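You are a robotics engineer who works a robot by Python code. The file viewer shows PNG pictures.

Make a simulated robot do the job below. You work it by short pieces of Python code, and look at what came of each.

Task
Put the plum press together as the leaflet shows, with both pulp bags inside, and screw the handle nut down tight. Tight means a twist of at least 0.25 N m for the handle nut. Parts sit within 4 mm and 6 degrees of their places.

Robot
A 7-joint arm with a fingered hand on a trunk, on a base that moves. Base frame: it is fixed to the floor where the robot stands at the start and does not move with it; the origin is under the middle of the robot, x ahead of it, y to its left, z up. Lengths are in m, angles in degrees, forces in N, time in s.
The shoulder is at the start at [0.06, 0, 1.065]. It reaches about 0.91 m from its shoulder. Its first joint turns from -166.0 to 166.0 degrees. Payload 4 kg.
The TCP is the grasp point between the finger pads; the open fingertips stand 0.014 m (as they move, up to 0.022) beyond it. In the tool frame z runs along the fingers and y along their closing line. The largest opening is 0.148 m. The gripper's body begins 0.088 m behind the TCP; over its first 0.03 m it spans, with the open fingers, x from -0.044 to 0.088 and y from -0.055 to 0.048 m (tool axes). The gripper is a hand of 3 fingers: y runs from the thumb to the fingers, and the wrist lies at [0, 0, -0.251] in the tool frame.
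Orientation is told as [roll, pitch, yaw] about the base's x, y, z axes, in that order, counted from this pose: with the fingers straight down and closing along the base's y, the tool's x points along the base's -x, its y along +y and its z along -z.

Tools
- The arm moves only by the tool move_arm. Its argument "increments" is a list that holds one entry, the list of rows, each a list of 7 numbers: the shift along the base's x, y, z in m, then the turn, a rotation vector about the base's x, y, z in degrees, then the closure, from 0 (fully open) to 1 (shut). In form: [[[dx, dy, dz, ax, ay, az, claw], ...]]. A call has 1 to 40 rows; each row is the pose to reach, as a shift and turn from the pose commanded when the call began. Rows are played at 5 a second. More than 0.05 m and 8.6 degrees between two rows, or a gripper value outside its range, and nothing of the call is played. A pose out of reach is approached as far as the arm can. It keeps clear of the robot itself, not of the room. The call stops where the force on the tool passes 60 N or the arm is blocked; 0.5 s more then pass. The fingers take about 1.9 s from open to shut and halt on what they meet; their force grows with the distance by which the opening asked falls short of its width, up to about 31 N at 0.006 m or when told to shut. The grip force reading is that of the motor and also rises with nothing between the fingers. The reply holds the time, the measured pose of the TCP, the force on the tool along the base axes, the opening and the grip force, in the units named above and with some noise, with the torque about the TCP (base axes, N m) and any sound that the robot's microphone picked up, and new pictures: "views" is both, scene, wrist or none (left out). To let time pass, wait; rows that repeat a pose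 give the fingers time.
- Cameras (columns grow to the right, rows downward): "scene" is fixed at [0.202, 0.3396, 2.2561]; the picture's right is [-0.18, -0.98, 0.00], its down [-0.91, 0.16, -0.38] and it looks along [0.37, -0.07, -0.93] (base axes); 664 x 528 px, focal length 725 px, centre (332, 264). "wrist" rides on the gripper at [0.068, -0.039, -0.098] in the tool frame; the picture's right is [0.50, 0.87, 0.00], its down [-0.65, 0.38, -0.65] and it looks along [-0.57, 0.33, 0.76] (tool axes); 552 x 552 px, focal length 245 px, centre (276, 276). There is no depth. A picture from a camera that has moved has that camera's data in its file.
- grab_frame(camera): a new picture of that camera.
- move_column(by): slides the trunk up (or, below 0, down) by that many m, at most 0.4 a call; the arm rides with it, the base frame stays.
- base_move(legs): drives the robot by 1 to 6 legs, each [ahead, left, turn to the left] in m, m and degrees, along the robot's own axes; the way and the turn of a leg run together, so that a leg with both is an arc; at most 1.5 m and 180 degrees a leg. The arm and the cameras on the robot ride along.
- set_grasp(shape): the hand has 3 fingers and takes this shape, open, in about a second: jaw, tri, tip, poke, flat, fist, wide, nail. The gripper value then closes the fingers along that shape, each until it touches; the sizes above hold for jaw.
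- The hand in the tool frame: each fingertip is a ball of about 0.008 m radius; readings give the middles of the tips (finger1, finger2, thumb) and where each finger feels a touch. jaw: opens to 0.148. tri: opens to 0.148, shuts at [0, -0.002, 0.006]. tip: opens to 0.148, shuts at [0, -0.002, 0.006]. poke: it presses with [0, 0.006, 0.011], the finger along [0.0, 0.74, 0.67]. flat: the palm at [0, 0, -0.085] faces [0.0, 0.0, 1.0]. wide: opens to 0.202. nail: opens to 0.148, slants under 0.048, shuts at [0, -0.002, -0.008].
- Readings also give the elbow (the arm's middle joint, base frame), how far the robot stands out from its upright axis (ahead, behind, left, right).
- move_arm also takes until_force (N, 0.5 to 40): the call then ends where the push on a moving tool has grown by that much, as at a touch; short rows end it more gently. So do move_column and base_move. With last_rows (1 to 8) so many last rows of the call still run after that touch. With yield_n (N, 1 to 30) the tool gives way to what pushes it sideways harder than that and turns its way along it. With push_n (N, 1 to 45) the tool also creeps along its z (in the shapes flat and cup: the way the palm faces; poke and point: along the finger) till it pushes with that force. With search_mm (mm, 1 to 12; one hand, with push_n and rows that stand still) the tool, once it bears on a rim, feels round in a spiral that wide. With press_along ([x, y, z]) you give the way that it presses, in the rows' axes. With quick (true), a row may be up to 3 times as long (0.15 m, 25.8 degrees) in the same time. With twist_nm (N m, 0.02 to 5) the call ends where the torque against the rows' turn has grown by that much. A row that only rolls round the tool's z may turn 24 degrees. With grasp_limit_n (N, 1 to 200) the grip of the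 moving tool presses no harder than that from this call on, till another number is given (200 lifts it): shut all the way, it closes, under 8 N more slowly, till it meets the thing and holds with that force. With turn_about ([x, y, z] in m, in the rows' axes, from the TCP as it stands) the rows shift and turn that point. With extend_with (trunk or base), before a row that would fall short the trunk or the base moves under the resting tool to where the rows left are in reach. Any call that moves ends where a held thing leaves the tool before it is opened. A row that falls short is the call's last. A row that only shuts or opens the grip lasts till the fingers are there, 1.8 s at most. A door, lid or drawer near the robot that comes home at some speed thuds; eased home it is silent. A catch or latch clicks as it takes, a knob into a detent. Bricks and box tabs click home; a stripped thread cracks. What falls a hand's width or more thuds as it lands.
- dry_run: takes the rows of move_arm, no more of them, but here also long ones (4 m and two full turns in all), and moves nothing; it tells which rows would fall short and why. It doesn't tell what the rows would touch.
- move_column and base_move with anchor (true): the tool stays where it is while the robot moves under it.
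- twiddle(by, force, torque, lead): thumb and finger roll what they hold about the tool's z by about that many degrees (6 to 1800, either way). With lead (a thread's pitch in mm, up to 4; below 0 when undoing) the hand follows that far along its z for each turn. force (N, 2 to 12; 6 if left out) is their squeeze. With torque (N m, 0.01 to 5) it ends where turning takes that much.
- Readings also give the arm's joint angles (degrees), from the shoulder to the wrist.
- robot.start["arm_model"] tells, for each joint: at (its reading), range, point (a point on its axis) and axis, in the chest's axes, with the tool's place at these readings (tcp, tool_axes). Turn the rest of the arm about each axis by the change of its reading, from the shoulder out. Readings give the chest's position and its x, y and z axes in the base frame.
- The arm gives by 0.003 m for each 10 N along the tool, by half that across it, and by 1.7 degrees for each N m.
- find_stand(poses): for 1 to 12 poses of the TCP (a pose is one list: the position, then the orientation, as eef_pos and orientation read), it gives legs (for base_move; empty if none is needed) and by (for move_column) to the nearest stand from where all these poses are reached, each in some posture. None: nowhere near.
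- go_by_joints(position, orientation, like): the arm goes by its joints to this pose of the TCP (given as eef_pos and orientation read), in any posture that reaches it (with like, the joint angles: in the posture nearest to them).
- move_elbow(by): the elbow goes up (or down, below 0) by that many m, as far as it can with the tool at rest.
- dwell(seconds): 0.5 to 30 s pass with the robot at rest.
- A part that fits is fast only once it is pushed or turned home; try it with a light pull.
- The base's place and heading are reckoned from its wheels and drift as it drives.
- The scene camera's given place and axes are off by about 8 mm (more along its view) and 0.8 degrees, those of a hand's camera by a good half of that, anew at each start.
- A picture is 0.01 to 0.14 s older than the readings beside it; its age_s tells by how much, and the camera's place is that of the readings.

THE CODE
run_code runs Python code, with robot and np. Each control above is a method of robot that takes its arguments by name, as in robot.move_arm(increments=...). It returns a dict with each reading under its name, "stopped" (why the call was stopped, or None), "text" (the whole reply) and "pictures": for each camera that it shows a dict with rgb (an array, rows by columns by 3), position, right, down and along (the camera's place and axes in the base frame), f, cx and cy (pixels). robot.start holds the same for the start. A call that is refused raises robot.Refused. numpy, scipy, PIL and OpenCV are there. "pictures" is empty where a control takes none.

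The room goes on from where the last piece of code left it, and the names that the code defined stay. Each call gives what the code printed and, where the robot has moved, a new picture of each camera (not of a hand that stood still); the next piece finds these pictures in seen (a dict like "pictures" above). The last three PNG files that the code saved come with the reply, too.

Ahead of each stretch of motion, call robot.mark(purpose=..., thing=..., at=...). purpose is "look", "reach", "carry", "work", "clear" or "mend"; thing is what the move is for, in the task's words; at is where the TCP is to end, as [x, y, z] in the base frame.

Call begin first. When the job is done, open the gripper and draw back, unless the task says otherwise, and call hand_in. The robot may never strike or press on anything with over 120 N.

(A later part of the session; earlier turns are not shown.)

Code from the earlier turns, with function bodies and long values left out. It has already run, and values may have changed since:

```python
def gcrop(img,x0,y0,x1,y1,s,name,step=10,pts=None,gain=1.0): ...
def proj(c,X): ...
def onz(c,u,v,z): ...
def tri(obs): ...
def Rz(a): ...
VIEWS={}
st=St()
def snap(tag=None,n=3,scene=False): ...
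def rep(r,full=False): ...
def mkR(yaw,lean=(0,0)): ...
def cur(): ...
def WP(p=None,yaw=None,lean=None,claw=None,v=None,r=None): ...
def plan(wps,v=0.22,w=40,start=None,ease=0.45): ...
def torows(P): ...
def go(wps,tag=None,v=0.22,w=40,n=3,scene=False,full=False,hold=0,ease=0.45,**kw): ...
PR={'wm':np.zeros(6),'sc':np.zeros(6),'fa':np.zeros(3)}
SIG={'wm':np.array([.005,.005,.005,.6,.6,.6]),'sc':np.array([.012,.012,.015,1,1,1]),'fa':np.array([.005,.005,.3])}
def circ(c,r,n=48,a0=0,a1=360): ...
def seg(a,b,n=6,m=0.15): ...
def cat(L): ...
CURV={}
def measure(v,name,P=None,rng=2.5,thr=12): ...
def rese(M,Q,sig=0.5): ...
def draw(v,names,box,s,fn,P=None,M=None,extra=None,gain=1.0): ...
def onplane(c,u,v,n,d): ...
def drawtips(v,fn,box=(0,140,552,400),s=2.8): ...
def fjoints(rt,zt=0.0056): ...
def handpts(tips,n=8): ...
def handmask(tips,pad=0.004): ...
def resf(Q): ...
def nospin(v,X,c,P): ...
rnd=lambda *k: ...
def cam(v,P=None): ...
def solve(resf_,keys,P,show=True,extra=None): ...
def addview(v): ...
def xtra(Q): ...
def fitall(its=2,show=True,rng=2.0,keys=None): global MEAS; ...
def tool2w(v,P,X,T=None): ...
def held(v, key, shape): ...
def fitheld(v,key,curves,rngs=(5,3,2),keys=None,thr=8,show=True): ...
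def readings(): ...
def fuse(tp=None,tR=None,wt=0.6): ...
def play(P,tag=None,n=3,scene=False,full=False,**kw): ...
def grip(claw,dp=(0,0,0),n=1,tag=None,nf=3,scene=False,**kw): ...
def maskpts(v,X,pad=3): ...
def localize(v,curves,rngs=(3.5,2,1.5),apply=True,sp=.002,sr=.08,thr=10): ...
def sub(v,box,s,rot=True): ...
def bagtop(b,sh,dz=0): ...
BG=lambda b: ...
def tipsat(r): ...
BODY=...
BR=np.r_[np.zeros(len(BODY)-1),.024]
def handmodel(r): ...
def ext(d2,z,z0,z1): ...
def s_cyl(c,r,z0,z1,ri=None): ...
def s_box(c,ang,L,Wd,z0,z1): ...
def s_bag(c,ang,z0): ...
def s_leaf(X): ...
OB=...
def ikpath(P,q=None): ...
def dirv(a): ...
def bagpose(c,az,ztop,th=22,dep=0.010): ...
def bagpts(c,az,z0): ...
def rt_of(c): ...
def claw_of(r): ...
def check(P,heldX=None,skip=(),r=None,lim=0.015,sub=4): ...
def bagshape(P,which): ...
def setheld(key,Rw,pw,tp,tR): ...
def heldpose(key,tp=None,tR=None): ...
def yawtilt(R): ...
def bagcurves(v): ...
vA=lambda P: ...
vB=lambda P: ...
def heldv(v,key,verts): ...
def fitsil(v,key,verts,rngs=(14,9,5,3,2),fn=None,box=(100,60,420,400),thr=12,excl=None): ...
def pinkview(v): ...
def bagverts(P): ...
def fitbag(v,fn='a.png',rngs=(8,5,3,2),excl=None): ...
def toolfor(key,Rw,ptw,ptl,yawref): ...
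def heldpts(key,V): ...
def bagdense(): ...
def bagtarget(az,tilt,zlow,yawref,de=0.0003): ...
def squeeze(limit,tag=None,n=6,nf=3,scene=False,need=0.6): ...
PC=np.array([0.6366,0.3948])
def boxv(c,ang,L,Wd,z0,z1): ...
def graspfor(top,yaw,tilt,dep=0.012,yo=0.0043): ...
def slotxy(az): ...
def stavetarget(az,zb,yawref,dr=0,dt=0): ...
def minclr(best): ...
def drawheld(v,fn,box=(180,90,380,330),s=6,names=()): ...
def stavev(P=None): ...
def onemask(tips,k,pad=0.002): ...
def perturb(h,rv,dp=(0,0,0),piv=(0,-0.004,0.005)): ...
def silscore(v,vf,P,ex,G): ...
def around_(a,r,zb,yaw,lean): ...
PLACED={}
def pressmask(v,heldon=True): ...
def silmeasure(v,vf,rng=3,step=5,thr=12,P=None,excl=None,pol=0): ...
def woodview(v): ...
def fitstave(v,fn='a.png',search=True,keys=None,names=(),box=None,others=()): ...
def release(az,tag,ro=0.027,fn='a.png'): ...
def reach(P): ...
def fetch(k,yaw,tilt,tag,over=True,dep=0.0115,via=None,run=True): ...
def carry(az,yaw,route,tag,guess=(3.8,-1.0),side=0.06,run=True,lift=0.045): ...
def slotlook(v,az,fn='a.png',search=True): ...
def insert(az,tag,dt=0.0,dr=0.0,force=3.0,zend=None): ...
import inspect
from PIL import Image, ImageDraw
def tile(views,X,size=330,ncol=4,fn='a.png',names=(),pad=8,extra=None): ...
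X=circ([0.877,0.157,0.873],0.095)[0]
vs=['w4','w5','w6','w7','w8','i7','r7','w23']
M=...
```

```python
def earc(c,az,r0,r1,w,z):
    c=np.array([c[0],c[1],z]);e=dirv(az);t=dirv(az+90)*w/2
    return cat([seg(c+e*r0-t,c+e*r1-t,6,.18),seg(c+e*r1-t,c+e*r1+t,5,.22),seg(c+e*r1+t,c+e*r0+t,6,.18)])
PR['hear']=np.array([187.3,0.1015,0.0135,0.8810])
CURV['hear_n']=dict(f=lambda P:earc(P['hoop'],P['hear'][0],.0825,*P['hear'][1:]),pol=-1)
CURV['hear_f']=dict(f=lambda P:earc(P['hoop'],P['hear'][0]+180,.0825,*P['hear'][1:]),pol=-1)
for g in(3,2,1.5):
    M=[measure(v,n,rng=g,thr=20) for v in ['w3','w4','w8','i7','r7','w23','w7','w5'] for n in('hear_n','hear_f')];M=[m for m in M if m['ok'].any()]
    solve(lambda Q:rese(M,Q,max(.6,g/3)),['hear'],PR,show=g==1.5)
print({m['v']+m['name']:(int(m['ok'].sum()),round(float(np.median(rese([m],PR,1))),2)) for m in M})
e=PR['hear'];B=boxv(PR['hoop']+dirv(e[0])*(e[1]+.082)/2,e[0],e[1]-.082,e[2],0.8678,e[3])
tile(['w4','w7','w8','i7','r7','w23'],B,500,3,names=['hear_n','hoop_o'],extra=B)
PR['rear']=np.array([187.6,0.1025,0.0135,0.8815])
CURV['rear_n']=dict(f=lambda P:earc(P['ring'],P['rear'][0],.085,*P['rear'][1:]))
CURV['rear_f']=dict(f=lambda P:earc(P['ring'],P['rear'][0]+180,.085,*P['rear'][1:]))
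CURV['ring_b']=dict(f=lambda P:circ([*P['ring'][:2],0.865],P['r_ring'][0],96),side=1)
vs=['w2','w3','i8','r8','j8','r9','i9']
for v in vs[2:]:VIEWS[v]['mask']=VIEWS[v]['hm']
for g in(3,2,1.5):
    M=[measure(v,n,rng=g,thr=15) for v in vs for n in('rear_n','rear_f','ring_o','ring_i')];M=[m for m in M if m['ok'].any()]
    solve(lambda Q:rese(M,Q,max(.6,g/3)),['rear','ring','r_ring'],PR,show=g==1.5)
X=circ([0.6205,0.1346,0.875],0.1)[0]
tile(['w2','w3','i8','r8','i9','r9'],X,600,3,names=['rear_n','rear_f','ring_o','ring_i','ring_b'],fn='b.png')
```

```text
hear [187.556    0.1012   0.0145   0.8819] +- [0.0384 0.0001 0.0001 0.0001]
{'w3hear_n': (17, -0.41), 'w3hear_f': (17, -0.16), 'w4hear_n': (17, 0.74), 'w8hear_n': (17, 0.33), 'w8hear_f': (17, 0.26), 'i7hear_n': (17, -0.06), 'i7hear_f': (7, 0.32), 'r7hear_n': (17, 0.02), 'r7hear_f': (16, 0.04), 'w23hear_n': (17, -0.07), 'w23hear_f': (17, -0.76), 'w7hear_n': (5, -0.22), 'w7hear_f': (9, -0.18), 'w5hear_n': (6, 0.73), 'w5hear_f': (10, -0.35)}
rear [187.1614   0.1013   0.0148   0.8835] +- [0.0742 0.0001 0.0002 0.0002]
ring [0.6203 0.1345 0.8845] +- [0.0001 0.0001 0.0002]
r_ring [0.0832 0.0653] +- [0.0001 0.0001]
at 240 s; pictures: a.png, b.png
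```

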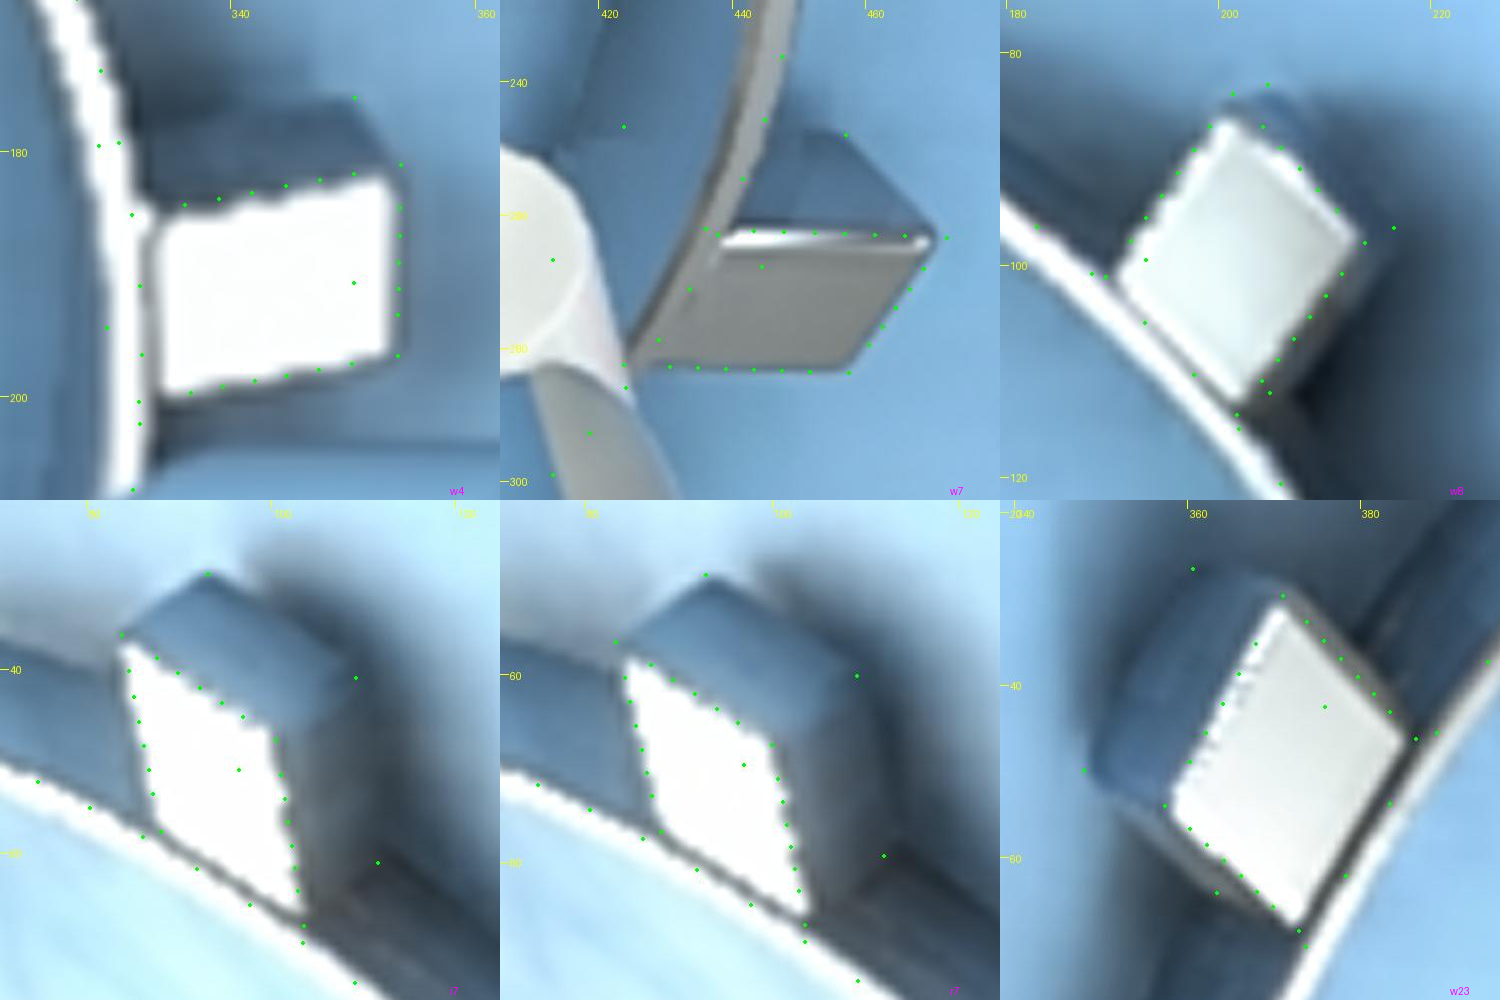

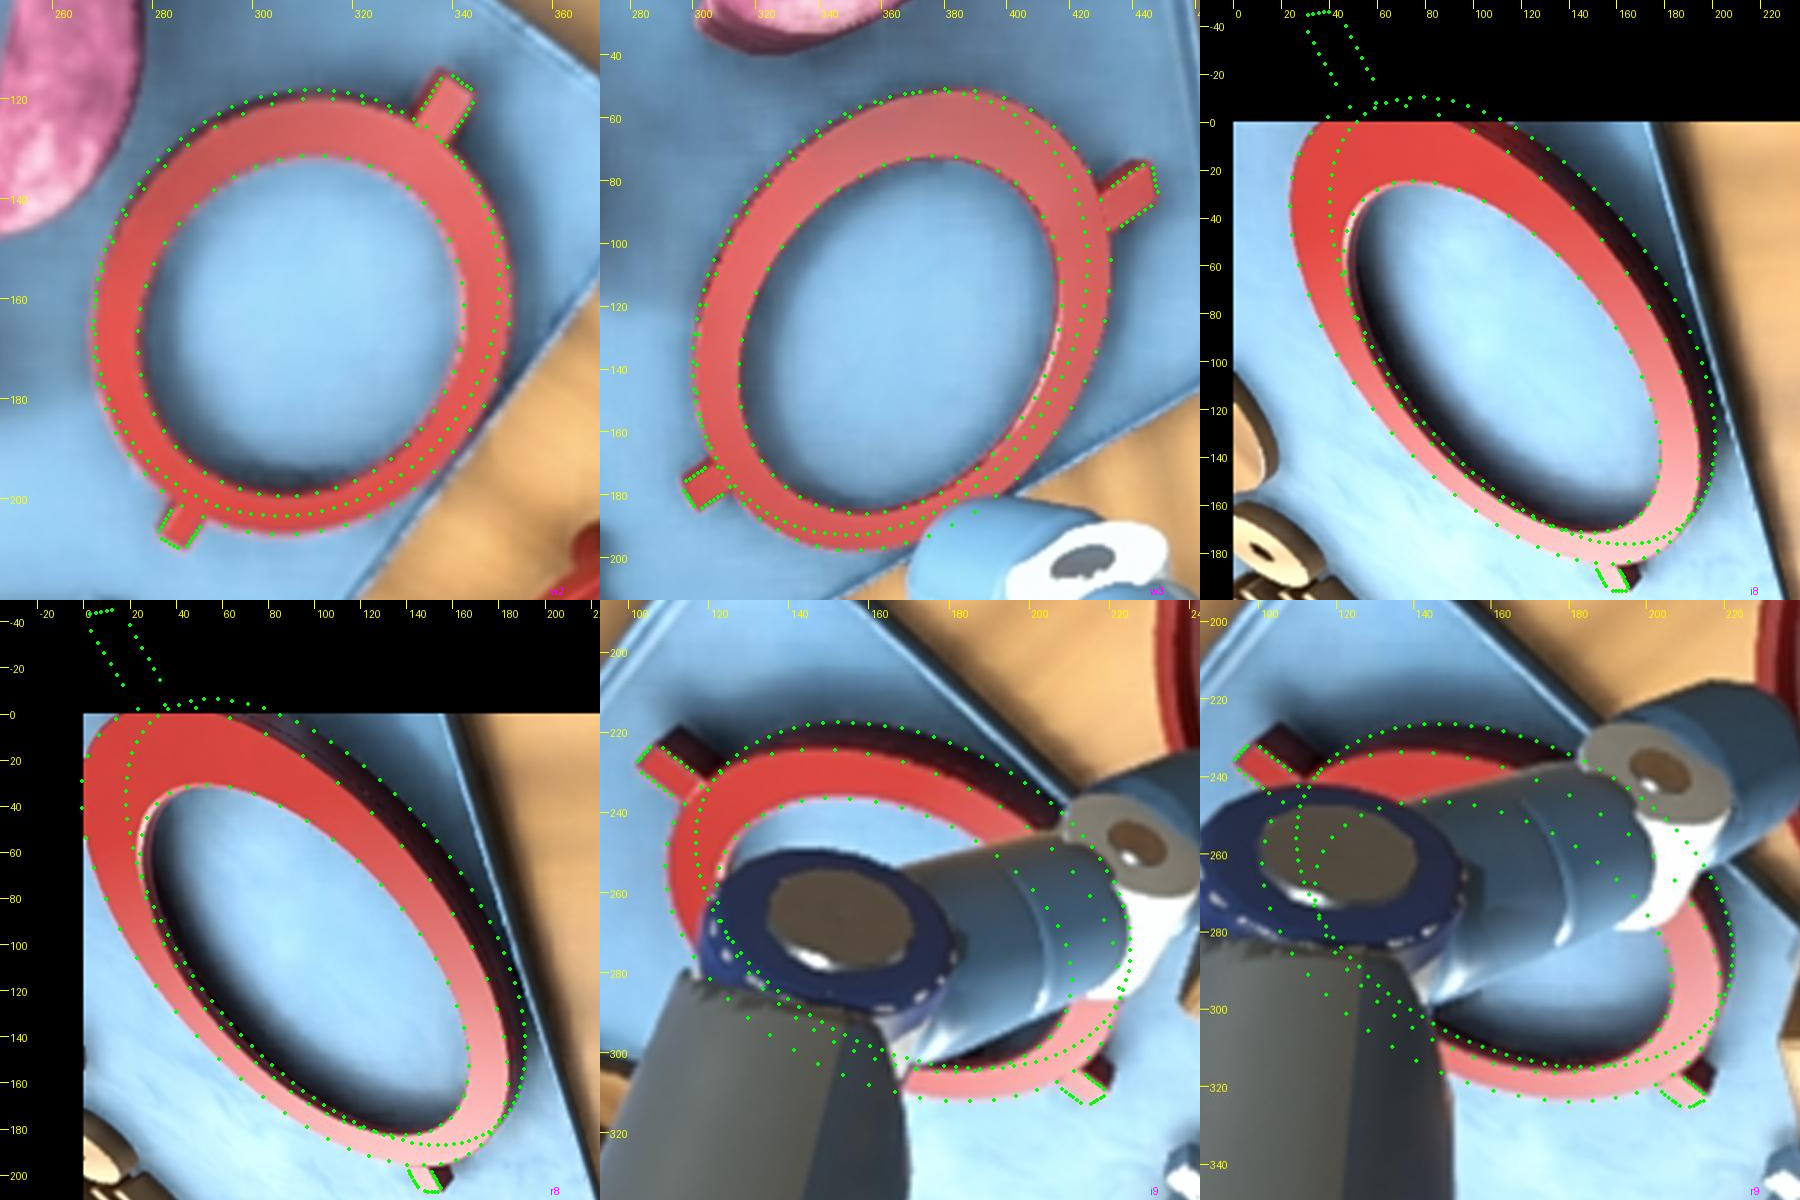

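```python
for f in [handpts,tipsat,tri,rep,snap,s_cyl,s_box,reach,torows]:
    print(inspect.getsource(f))
print(BODY,BR)
for v in VIEWS:
    if VIEWS[v]['kind']!='s' and v in('w0','w1','w2','w3','w4','w10','w11','w12','w13','w14','w15','w16','w17','w21','w22'): print(v,np.round(VIEWS[v]['tips'],4).tolist())
print(robot.start['text'][:3000])
```

```text
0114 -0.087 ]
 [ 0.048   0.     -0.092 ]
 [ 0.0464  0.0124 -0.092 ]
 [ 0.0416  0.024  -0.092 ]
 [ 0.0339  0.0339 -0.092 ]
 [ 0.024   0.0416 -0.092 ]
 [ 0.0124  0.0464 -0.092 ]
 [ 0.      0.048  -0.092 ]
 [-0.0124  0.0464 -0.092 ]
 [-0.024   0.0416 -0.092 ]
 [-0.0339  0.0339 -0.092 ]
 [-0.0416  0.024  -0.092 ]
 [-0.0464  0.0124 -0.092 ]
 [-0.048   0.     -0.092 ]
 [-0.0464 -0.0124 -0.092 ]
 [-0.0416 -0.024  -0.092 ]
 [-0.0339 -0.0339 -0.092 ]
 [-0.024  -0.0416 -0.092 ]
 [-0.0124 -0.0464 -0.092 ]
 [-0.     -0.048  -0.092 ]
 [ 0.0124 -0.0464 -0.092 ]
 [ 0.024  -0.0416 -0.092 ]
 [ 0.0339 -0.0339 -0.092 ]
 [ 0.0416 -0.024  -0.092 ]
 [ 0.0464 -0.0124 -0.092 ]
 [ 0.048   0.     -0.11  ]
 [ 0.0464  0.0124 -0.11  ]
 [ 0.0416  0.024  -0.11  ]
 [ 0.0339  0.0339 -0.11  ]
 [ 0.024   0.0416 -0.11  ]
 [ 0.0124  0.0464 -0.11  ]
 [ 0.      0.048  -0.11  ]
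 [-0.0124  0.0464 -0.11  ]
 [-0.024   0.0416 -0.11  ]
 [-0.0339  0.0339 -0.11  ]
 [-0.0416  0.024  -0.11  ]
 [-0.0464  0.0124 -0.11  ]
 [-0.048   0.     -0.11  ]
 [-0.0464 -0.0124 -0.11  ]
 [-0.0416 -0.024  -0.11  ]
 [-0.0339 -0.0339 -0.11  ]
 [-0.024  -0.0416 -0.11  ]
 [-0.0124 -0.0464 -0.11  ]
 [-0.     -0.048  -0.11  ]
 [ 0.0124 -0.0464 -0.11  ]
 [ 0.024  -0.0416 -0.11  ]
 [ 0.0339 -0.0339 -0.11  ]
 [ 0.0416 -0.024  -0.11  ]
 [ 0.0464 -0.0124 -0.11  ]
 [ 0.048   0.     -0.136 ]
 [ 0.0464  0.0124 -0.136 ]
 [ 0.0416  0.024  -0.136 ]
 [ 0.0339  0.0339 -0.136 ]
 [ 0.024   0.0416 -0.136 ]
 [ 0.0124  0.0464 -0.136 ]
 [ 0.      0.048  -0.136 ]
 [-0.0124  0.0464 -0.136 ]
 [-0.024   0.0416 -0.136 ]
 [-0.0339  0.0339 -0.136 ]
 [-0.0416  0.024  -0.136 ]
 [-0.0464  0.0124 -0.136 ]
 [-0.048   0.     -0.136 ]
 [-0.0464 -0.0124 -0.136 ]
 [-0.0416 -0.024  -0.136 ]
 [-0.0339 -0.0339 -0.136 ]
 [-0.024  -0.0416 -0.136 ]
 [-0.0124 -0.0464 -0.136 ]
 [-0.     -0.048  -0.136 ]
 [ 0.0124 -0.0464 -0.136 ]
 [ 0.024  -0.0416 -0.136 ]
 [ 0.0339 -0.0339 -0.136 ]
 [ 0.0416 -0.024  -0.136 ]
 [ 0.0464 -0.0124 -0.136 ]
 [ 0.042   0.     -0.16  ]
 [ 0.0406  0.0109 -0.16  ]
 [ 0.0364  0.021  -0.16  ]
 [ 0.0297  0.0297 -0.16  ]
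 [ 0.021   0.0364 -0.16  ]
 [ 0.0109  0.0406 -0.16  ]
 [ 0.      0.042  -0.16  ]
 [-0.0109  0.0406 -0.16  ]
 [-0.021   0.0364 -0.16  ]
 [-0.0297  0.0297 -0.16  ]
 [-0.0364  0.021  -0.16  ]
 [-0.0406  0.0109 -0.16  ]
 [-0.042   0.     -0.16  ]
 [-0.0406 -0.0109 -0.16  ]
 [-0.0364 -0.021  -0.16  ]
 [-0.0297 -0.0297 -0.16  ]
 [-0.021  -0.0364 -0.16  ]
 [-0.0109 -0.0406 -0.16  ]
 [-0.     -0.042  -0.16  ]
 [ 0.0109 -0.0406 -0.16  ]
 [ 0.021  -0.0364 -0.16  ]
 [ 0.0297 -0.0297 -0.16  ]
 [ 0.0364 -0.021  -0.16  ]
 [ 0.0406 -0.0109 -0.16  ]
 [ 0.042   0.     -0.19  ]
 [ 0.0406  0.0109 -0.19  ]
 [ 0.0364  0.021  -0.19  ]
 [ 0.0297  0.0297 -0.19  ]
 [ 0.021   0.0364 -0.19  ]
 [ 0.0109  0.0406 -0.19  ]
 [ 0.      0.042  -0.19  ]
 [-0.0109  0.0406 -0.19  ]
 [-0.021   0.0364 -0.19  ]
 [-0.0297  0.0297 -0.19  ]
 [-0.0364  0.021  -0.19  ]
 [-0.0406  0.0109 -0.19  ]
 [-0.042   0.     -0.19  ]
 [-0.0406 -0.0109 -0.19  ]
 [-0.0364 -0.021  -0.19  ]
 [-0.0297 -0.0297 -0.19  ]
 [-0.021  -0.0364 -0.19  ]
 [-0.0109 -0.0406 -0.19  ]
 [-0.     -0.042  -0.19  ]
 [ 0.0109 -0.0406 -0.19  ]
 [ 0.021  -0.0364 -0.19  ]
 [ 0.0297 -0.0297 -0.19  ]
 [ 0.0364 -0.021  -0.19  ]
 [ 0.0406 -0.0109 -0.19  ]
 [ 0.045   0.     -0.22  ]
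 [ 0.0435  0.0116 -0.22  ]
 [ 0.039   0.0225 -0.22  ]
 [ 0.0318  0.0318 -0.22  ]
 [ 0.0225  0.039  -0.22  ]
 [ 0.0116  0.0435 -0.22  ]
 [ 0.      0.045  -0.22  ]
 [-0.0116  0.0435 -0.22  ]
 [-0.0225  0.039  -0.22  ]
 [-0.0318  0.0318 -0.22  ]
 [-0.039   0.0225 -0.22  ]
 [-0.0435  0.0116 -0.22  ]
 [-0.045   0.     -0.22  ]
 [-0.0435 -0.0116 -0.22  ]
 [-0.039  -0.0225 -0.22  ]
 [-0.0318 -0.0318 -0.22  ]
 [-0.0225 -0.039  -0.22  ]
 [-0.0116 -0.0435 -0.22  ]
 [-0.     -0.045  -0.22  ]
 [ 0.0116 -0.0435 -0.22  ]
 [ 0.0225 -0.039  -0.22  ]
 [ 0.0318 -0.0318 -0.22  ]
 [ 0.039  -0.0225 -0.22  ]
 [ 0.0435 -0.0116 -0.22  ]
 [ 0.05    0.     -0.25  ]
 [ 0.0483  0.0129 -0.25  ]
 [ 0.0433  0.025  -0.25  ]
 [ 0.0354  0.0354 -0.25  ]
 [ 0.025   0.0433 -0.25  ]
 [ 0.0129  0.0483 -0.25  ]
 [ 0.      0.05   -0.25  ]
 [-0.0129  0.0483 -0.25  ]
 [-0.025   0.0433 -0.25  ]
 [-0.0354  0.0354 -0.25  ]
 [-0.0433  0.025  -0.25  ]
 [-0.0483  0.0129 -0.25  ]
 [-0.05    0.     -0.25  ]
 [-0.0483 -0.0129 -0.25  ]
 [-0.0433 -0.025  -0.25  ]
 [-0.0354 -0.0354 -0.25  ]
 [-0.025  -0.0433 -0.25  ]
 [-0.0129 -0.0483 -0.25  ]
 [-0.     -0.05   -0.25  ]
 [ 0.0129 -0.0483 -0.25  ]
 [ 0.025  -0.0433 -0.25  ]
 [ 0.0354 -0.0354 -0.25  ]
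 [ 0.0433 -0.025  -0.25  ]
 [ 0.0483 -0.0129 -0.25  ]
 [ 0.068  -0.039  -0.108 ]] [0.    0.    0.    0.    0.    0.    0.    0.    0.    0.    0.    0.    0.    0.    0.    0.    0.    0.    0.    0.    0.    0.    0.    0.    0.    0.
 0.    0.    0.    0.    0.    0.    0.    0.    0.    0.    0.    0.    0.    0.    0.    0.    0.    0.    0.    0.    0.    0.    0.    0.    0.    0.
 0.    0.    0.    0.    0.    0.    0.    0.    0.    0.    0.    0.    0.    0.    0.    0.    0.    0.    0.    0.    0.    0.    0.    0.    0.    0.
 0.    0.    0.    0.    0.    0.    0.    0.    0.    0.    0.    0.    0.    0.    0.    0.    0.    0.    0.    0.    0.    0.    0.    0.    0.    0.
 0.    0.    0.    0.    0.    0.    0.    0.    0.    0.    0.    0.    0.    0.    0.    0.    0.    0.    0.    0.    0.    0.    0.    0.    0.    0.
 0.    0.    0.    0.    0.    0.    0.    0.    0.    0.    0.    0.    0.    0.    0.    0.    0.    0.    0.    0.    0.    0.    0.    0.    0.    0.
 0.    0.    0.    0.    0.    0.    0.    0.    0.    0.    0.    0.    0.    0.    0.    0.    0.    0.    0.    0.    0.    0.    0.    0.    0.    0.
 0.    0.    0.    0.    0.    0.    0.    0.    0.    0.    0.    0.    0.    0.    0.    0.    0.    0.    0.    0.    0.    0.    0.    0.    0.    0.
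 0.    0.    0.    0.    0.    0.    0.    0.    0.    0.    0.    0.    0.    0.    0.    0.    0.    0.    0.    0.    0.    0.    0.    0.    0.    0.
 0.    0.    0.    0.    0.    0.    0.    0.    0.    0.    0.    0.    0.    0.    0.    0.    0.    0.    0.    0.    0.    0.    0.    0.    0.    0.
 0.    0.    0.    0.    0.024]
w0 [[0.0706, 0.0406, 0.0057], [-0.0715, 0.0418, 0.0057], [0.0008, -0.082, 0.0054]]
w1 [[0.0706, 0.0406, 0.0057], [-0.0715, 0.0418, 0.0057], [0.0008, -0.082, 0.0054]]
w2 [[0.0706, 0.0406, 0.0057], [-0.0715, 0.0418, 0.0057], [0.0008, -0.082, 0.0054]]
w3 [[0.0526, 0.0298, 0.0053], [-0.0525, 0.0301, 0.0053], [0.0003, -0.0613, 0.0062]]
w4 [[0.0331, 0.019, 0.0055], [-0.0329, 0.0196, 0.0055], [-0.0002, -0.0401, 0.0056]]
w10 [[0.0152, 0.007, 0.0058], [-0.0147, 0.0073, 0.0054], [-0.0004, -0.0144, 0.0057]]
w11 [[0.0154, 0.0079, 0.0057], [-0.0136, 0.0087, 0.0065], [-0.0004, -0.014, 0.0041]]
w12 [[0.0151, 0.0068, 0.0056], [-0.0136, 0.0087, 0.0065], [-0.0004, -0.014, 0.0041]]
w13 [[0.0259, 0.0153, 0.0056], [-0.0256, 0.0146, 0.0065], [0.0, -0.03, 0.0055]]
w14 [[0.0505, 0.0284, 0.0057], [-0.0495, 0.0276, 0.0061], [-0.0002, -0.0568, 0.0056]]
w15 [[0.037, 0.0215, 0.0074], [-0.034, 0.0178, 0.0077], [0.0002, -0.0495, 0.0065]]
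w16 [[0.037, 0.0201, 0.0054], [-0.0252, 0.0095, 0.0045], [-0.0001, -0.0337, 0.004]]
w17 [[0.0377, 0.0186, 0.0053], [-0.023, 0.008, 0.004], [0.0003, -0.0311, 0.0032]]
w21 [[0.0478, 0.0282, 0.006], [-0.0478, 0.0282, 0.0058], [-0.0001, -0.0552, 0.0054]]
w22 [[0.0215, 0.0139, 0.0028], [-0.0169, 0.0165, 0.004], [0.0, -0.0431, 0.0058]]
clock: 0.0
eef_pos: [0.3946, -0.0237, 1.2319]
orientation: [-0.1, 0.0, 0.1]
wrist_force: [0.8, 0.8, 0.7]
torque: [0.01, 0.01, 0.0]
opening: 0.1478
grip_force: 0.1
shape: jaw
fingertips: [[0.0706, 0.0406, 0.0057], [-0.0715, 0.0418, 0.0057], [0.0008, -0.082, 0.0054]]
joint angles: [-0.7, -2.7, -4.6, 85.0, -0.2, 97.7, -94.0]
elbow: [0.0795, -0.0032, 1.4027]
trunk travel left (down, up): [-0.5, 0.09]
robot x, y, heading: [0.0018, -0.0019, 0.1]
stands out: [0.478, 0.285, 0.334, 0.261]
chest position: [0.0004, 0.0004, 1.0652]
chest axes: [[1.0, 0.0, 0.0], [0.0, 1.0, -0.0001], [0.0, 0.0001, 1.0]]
at 240 s; pictures: none, as the robot has not moved
```

```python
Image.fromarray(np.hstack([VIEWS['w2']['rgb'],VIEWS['w3']['rgb'],VIEWS['w14']['rgb']]).astype(np.uint8)).save('a.png')
X,rr=handpts(tipsat(0.082),7);print(np.round(X[42:],4)[::3],rr[42:][::3])
```

```text
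[[ 0.     -0.036  -0.088 ]
 [ 0.     -0.052  -0.0675]
 [ 0.     -0.068  -0.047 ]
 [ 0.     -0.072  -0.0359]
 [ 0.     -0.078  -0.0193]
 [ 0.     -0.0803 -0.0105]
 [ 0.     -0.0813 -0.0007]] [0.0115 0.0115 0.0115 0.0105 0.0105 0.009  0.009 ]
at 240 s; pictures: a.png
```

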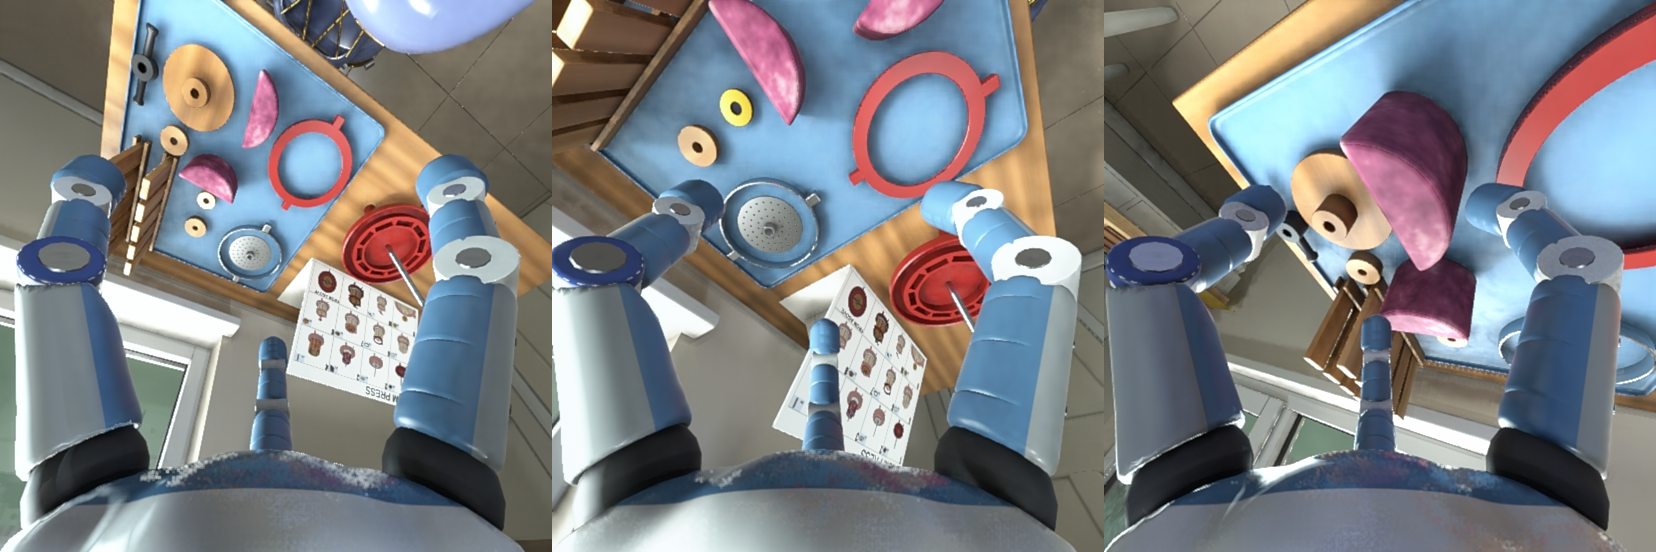

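```python
gcrop(VIEWS['w2']['rgb'],170,270,290,370,6,'a.png',step=10)
gcrop(VIEWS['w3']['rgb'],100,270,220,370,6,'b.png',step=10)
gcrop(VIEWS['i9_s']['rgb'],280,40,420,170,6,'c.png',step=10)
for u in [(300,130),(490,80)]: print(onz(cam('i9_s'),*u,0.862))
```

```text
[1.0615 0.2642 0.862 ]
[ 1.1118 -0.1763  0.862 ]
at 240 s; pictures: a.png, b.png, c.png
```

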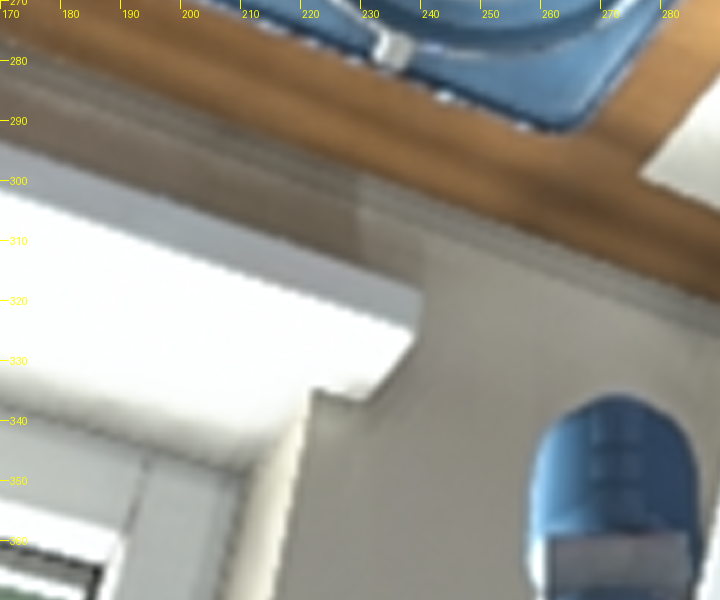

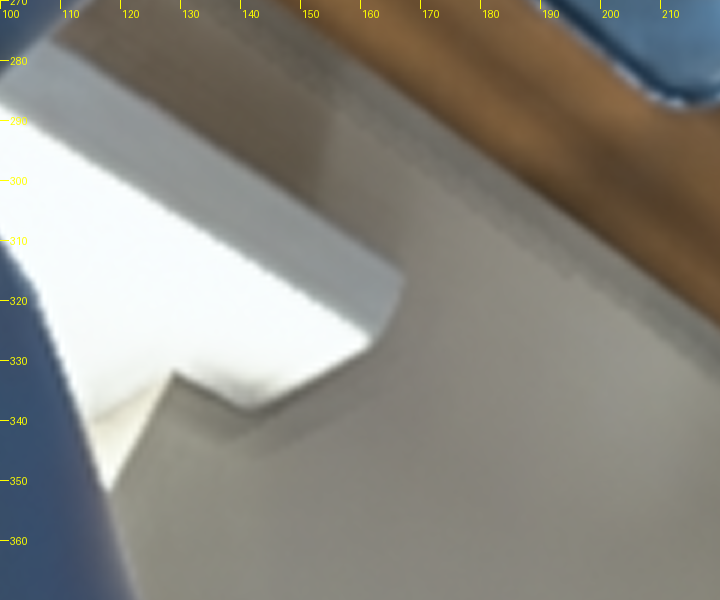

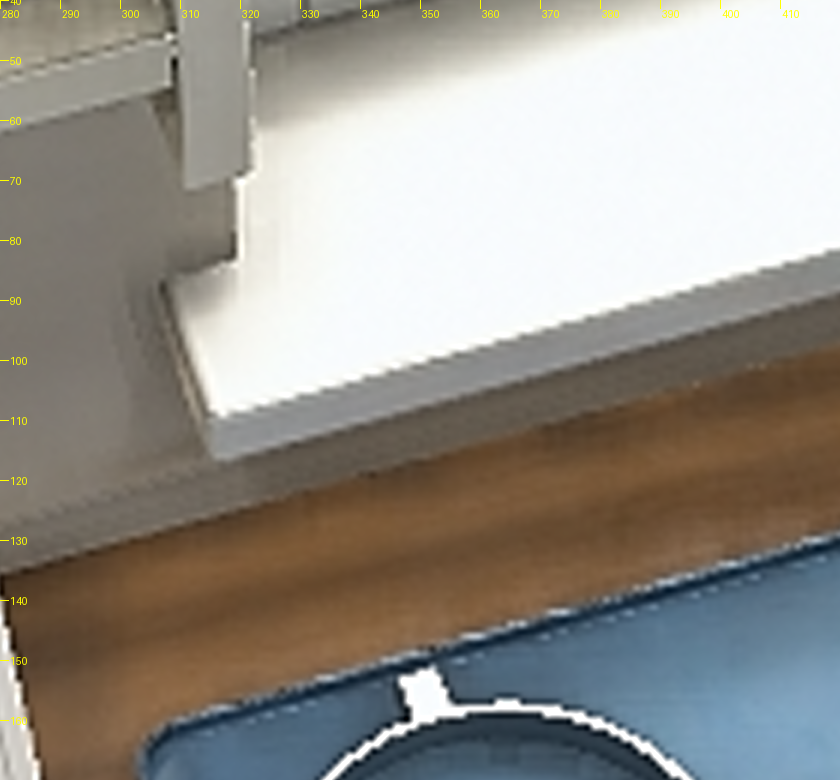

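```python
print(tri([(cam('w2'),239,326),(cam('w3'),162,327),(cam('i9_s'),316,109.5)]))
HC=PR['hoop'].copy();print(HC,cur())
for k in['leaf','tray','hoop']: print(k,OB[k](np.array([[0.877,0.27,0.9],[0.877,0.157,0.9],[0.8,0.3,1.1]])))
```

```text
(array([1.0293, 0.2312, 0.9803]), [array([-0.1, -0. ]), array([0.1, 0.1]), array([-0.,  0.])])
[0.8772 0.1573 0.8837] [  0.5773   0.365    1.0353 -60.9425  -3.057    4.5191   0.7568]
leaf [0.032  0.1442 0.1031]
tray [0.035 0.035 0.235]
hoop [0.035 0.081 0.232]
at 240 s; pictures: none, as the robot has not moved
```

```python
OB['sill']=s_box([1.0293+.1*np.cos(np.radians(7.5))+.5*np.sin(np.radians(7.5)),0.2312+.1*np.sin(np.radians(7.5))-.5*np.cos(np.radians(7.5))],7.5,.2,1.0,0.955,0.981)
OB['hoop']=s_cyl(HC,0.0821,0.865,0.8837,0.0792)
p=st.p.copy();hov=np.r_[HC[:2],0.925]
wps=[WP(p+[0,0,.04],v=.1,r=.012),WP(np.r_[PC,1.085]+dirv(235)*0.10,-52,(-2,3),r=.04),WP(np.r_[PC,1.07]+dirv(285)*0.17,-28,(0,0),0.45,r=.06),WP(hov+[-.02,.01,.05],7.56,(0,0),0.0,r=.03),WP(hov,v=.12)]
P=plan(wps);best=check(P);print(reach(P));rr=robot.dry_run(increments=[torows(P[:40])])['text'].split('\n')[0];print(rr)
if minclr(best)>-0.003 and 'every row' in rr:
    robot.mark(purpose='reach',thing='hoop',at=[HC[0],HC[1],0.875])
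    r=play(P,None,n=1)
    r=robot.set_grasp(shape='wide');rep(r);st.claw=0.0;print(r['fingertips'])
    snap('k0',3,True);fuse(P[-1,:3],mkR(P[-1,3],P[-1,4:6]));print(cur())
```

```text
clear: {'t136/f1': (9.8, 0.0), 't172/f1': (-3.5, 0.0), 't280/f2': (13.5, 0.0), 't244/f2': (-0.4, 0.0), 't208/f2': (2.7, 0.0)} rows 16
0.6331447910849328
every row is in reach
at 240 s; pictures: scene, wrist
```

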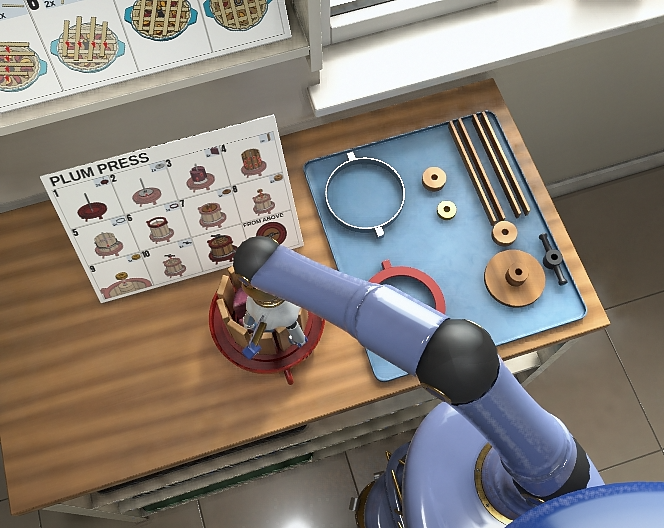

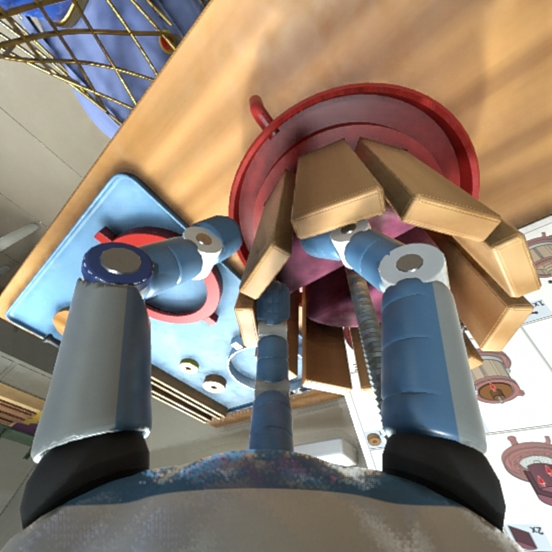

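```python
best=check(P[2:])
robot.mark(purpose='reach',thing='hoop',at=[HC[0],HC[1],0.875])
r=play(P,None,n=1)
if not r['stopped']:
    r=robot.set_grasp(shape='wide');rep(r);st.claw=0.0;print(r['fingertips'])
    snap('k0',3,True);fuse(P[-1,:3],mkR(P[-1,3],P[-1,4:6]));print(cur())
```

```text
clear: {'t172/f1': (14.0, 0.0), 't244/f2': (14.8, 0.0)} rows 14
{'clock': 244.1, 'stopped': None, 'wrist_force': [-0.1, -0.1, -0.5], 'torque': [-0.04, 0.0, 0.01], 'opening': 0.1443, 'grip_force': 0.1, 'joint angles': [-5.7, 62.8, 0.9, 47.5, -0.8, 69.7, -84.1]}
  | joints allow a turn about the tool's z of: [270.0, -100.0]
at [ 0.8772  0.1569  0.9252  7.4872 -0.0258  0.0981  0.    ] err mm [ 0.1 -0.4  0.2] deg [-0.07 -0.03  0.1 ]
{'clock': 245.0, 'stopped': None, 'wrist_force': [-0.2, 0.1, -0.6], 'torque': [-0.02, -0.01, -0.02], 'opening': 0.2019, 'grip_force': 0.0, 'joint angles': [-5.7, 62.8, 0.9, 47.5, -0.8, 69.7, -84.1]}
[[0.0941, 0.0549, -0.0113], [-0.0946, 0.055, -0.0111], [0.0004, -0.1089, -0.0135]]
[ 0.8772  0.157   0.9252  7.4832 -0.0327  0.0692  0.    ]
at 245 s; pictures: scene, wrist
```

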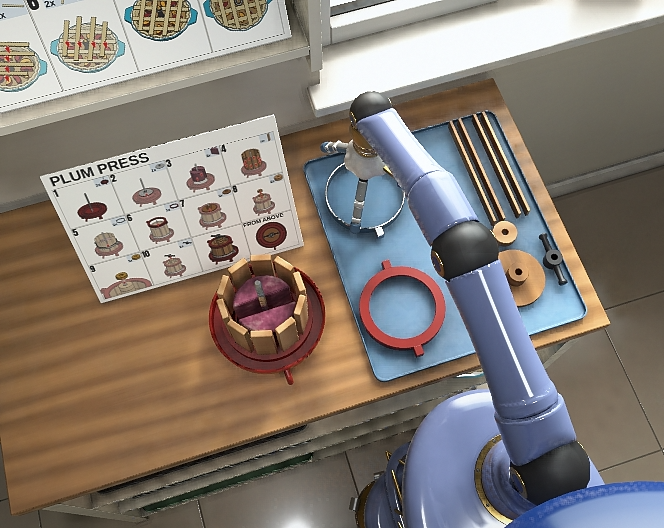

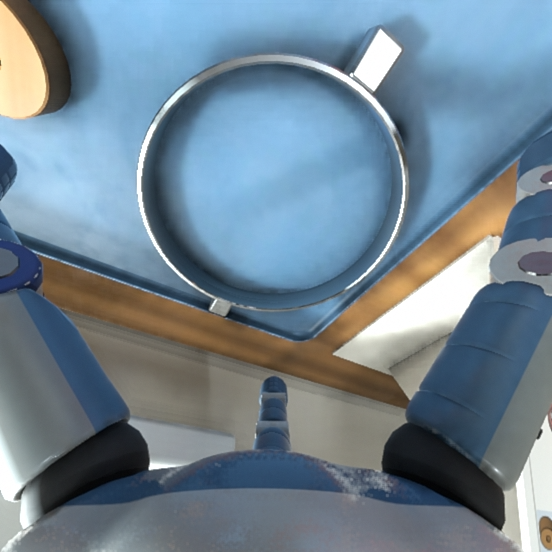

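```python
VIEWS['k0']['mask']=np.zeros((552,552),bool)
localize('k0',['hoop_o','hoop_i','hear_n','hear_f'],sp=.0012)
tops=['T%d'%a for a in PLACED]
draw('k0_s',tops,(200,240,340,390),7,'a.png')
r=go([WP(np.r_[HC[:2],0.8825],7.56,(0,0),0.115,v=.07)],'k1',n=2)
print(st.last['fingertips'])
```

```text
d_k0 [-0.0001  0.0003  0.0004  0.0529  0.0938 -0.0585] +- [0.0001 0.0001 0.0001 0.071  0.0689 0.0572]
{'hoop_o': (84, 0.46), 'hoop_i': (85, 0.56), 'hear_n': (6, 0.32), 'hear_f': (17, 0.69)}
{'clock': 246.7, 'stopped': None, 'wrist_force': [-0.1, -0.4, 0.2], 'torque': [-0.02, 0.02, 0.01], 'opening': 0.1774, 'grip_force': 0.0, 'joint angles': [-5.7, 66.3, 1.1, 48.5, -1.0, 65.3, -84.0]}
  | joints allow a turn about the tool's z of: [280.0, -100.0]
at [ 0.877   0.1574  0.8824  7.4714 -0.0013  0.119   0.115 ] err mm [-0.1  0.  -0.1] deg [-0.09 -0.    0.12]
[[0.0831, 0.0481, -0.0035], [-0.0837, 0.0484, -0.0038], [-0.0001, -0.0975, -0.0035]]
at 247 s; pictures: scene, wrist, a.png
```

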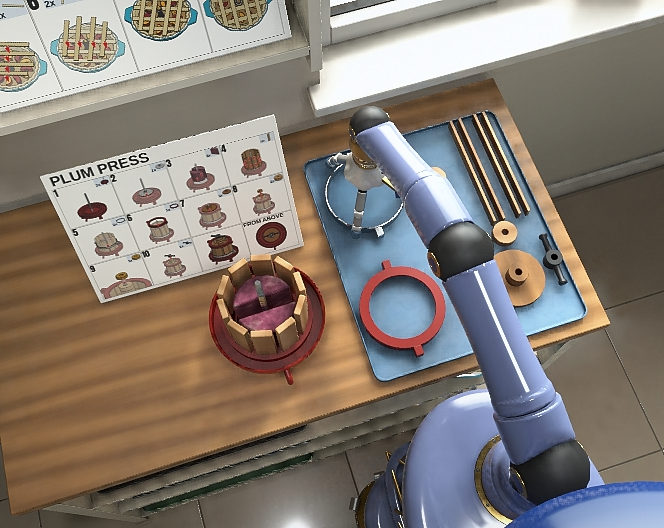

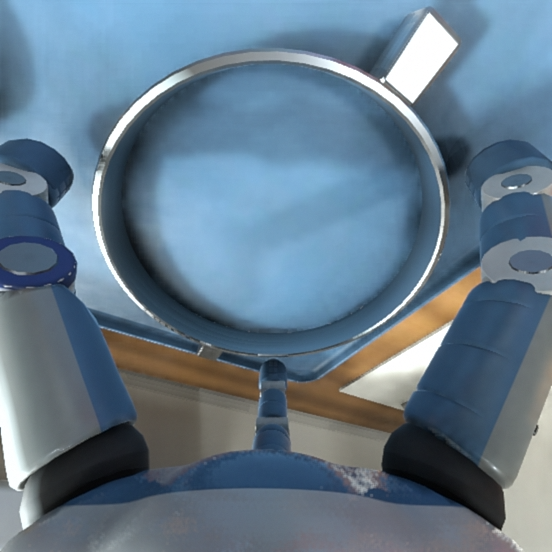

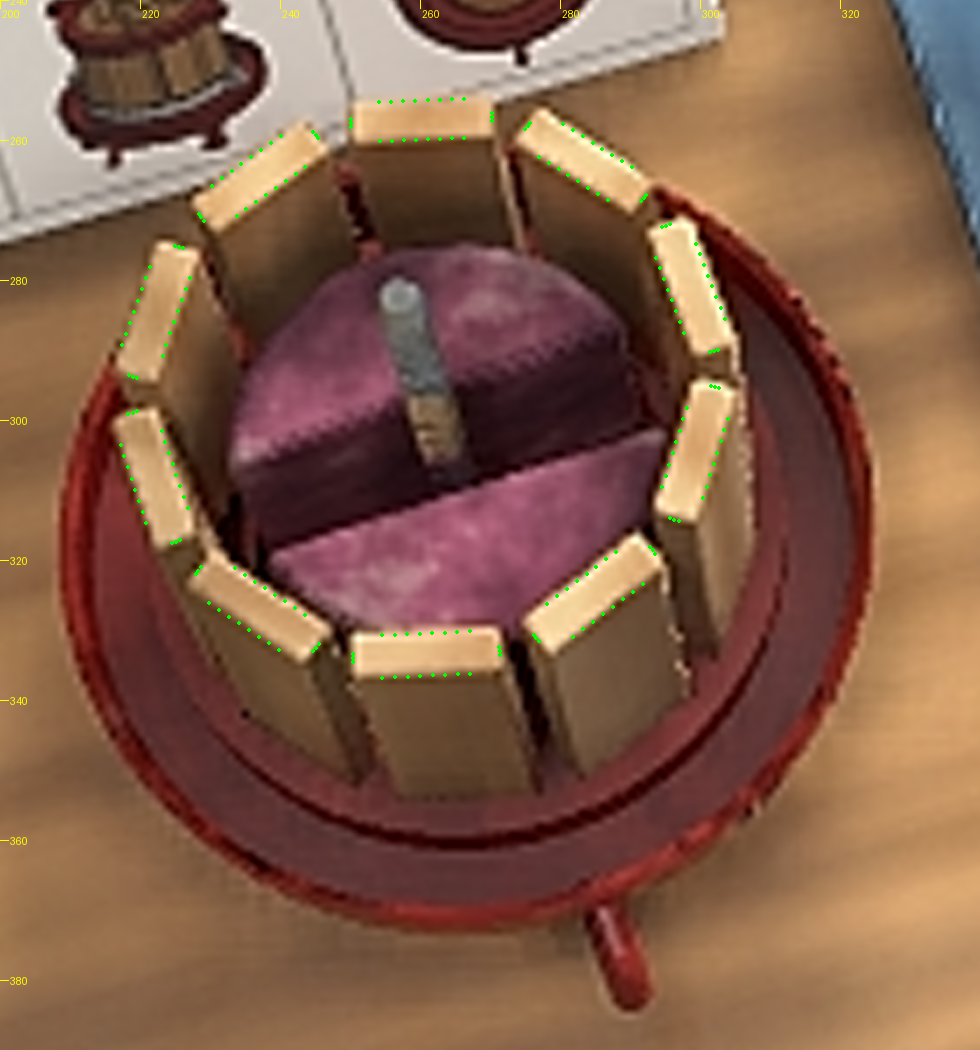

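```python
r=grip(1.0,dp=np.array([0.0001,0,0.8782-st.p[2]]),n=4,tag='k2',nf=3,grasp_limit_n=15)
if r['grip_force']<9: r=grip(1.0,n=3,tag='k2',nf=3)
```

```text
{'clock': 248.4, 'stopped': None, 'wrist_force': [-0.2, 1.5, 2.9], 'torque': [-0.05, 0.04, -0.03], 'opening': 0.1641, 'grip_force': 15.0, 'joint angles': [-5.8, 66.5, 1.0, 48.7, -1.2, 64.7, -83.8]}
  | mean force: [0.12, 0.63, 2.08]
  | touch: [[0.071, 0.0411, -0.0066], [-0.071, 0.0407, -0.0048], [-0.0001, -0.0829, -0.0037]]
  | joints allow a turn about the tool's z of: [280.0, -100.0]
tips [[0.0771, 0.0434, 0.0024], [-0.0778, 0.044, 0.0016], [-0.0001, -0.0885, 0.0015]]
at [ 0.8771  0.1573  0.8783  7.4396 -0.0782 -0.0102  1.    ]
at 248 s; pictures: scene, wrist
```

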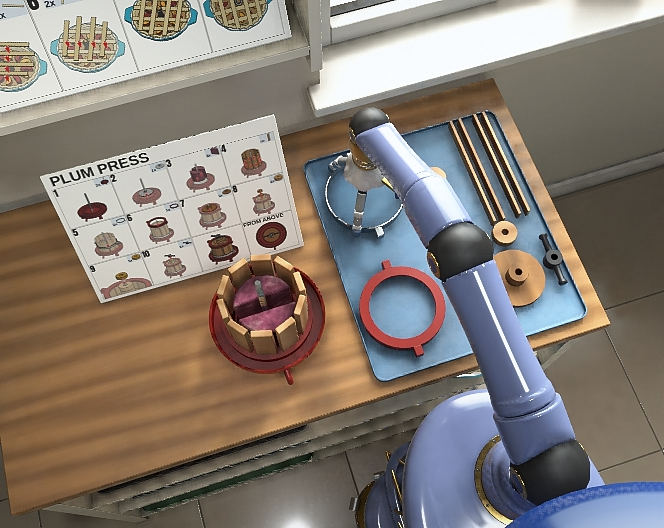

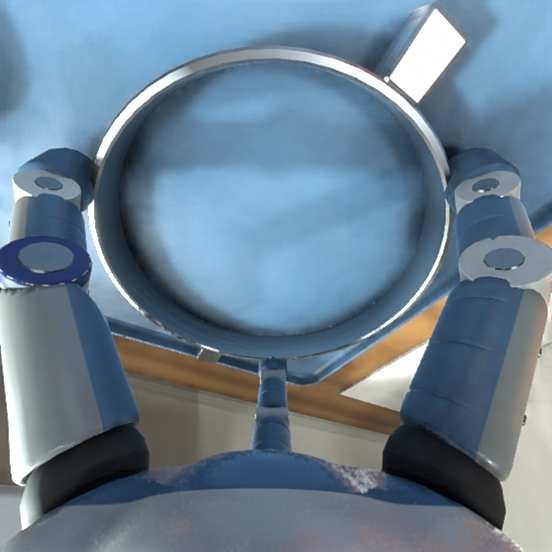

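```python
PR['hh']=np.zeros(6)
HOOPH=PR['hoop'][2]-PR['hoopb'][0];RHO,RHI=PR['r_hoop'];HE=PR['hear'].copy()
def hoopcurves(v,key='hh'):
    CURV['hh_o']=dict(f=held(v,key,lambda P:circ([0,0,0],RHO,96)),pol=-1)
    CURV['hh_i']=dict(f=held(v,key,lambda P:circ([0,0,0],RHI,96)),pol=1)
    CURV['hh_b']=dict(f=held(v,key,lambda P:circ([0,0,-HOOPH],RHI,96)),side=-1)
    CURV['hh_e']=dict(f=held(v,key,lambda P:cat([earc([0,0],a,.0825,HE[1],HE[2],HE[3]-HC[2]) for a in(0,180)])),pol=-1)
    return ['hh_o','hh_i','hh_e']
def fingermask(v,pad=0.001):
    m=np.zeros((552,552),bool)
    for k in range(3):m|=onemask(VIEWS[v]['tips'],k,pad)
    m[445:]=True;VIEWS[v]['hm']=m;VIEWS[v]['mask']=m.copy();return m
def showheld(key):
    pw,Rw=heldpose(key);ya,tl=yawtilt(Rw);print(key,'at',pw,'yaw %.2f'%ya,'tilt',tl,'| in tool',PR[key][:3]);return pw,Rw
setheld('hh',Rz(HE[0]),HC,st.p,st.R)
def fithoop(v,fn='a.png',rngs=(6,4,2.5,1.5)):
    c=hoopcurves(v);VIEWS[v]['hm']=np.zeros((552,552),bool);VIEWS[v]['hm'][125:215,:95]=True;VIEWS[v]['hm'][125:215,448:]=True;VIEWS[v]['hm'][350:,255:292]=True
    fitheld(v,'hh',c,rngs=rngs,thr=12);showheld('hh')
    if fn:draw(v,c+['hh_b'],(50,0,500,400),2.6,fn)
fithoop('k2',None);hh0=PR['hh'].copy()
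robot.mark(purpose='carry',thing='hoop',at=[PC[0],PC[1],1.03])
r=go([WP(st.p+[0,0,.022],v=.05)],'k3',n=3,hold=2);print(st.last['fingertips'])
fithoop('k3');print(PR['hh']-hh0)
```

```text
hh [ 0.0002  0.0004 -0.0046  0.574  -0.465   0.3996] +- [0.     0.     0.0001 0.0675 0.0924 0.059 ]
{'hh_o': (64, 0.44), 'hh_i': (68, 0.2), 'hh_e': (18, 0.42)}
hh at [0.8769 0.1576 0.8829] yaw -172.96 tilt [-0.5438  0.589 ] | in tool [ 0.0002  0.0004 -0.0046]
{'clock': 249.9, 'stopped': None, 'wrist_force': [0.1, 0.6, -2.5], 'torque': [0.02, 0.0, -0.02], 'opening': 0.1636, 'grip_force': 15.3, 'joint angles': [-5.7, 64.6, 1.2, 48.8, -1.2, 66.6, -83.8]}
  | mean force: [-0.22, 0.13, -3.13]
  | touch: [[0.0715, 0.0413, -0.0051], [-0.0711, 0.0407, -0.005], [0.0005, -0.0833, -0.0035]]
  | joints allow a turn about the tool's z of: [270.0, -100.0]
at [ 0.8769  0.1573  0.8998  7.501  -0.0554  0.0613  1.    ] err mm [-0.2 -0.  -0.5] deg [0.06 0.02 0.07]
[[0.076, 0.0446, 0.0013], [-0.0765, 0.0436, 0.0019], [-0.0001, -0.0885, 0.0015]]
hh [ 0.0002  0.0002 -0.0042  0.5615 -0.2579  0.4328] +- [0.     0.     0.0001 0.0651 0.0853 0.057 ]
{'hh_o': (72, 0.34), 'hh_i': (65, 0.19), 'hh_e': (24, 0.49)}
hh at [0.8768 0.1575 0.904 ] yaw -172.93 tilt [-0.2657  0.5796] | in tool [ 0.0002  0.0002 -0.0042]
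[-0.     -0.0001  0.0004 -0.0125  0.2072  0.0332]
at 250 s; pictures: scene, wrist, a.png
```

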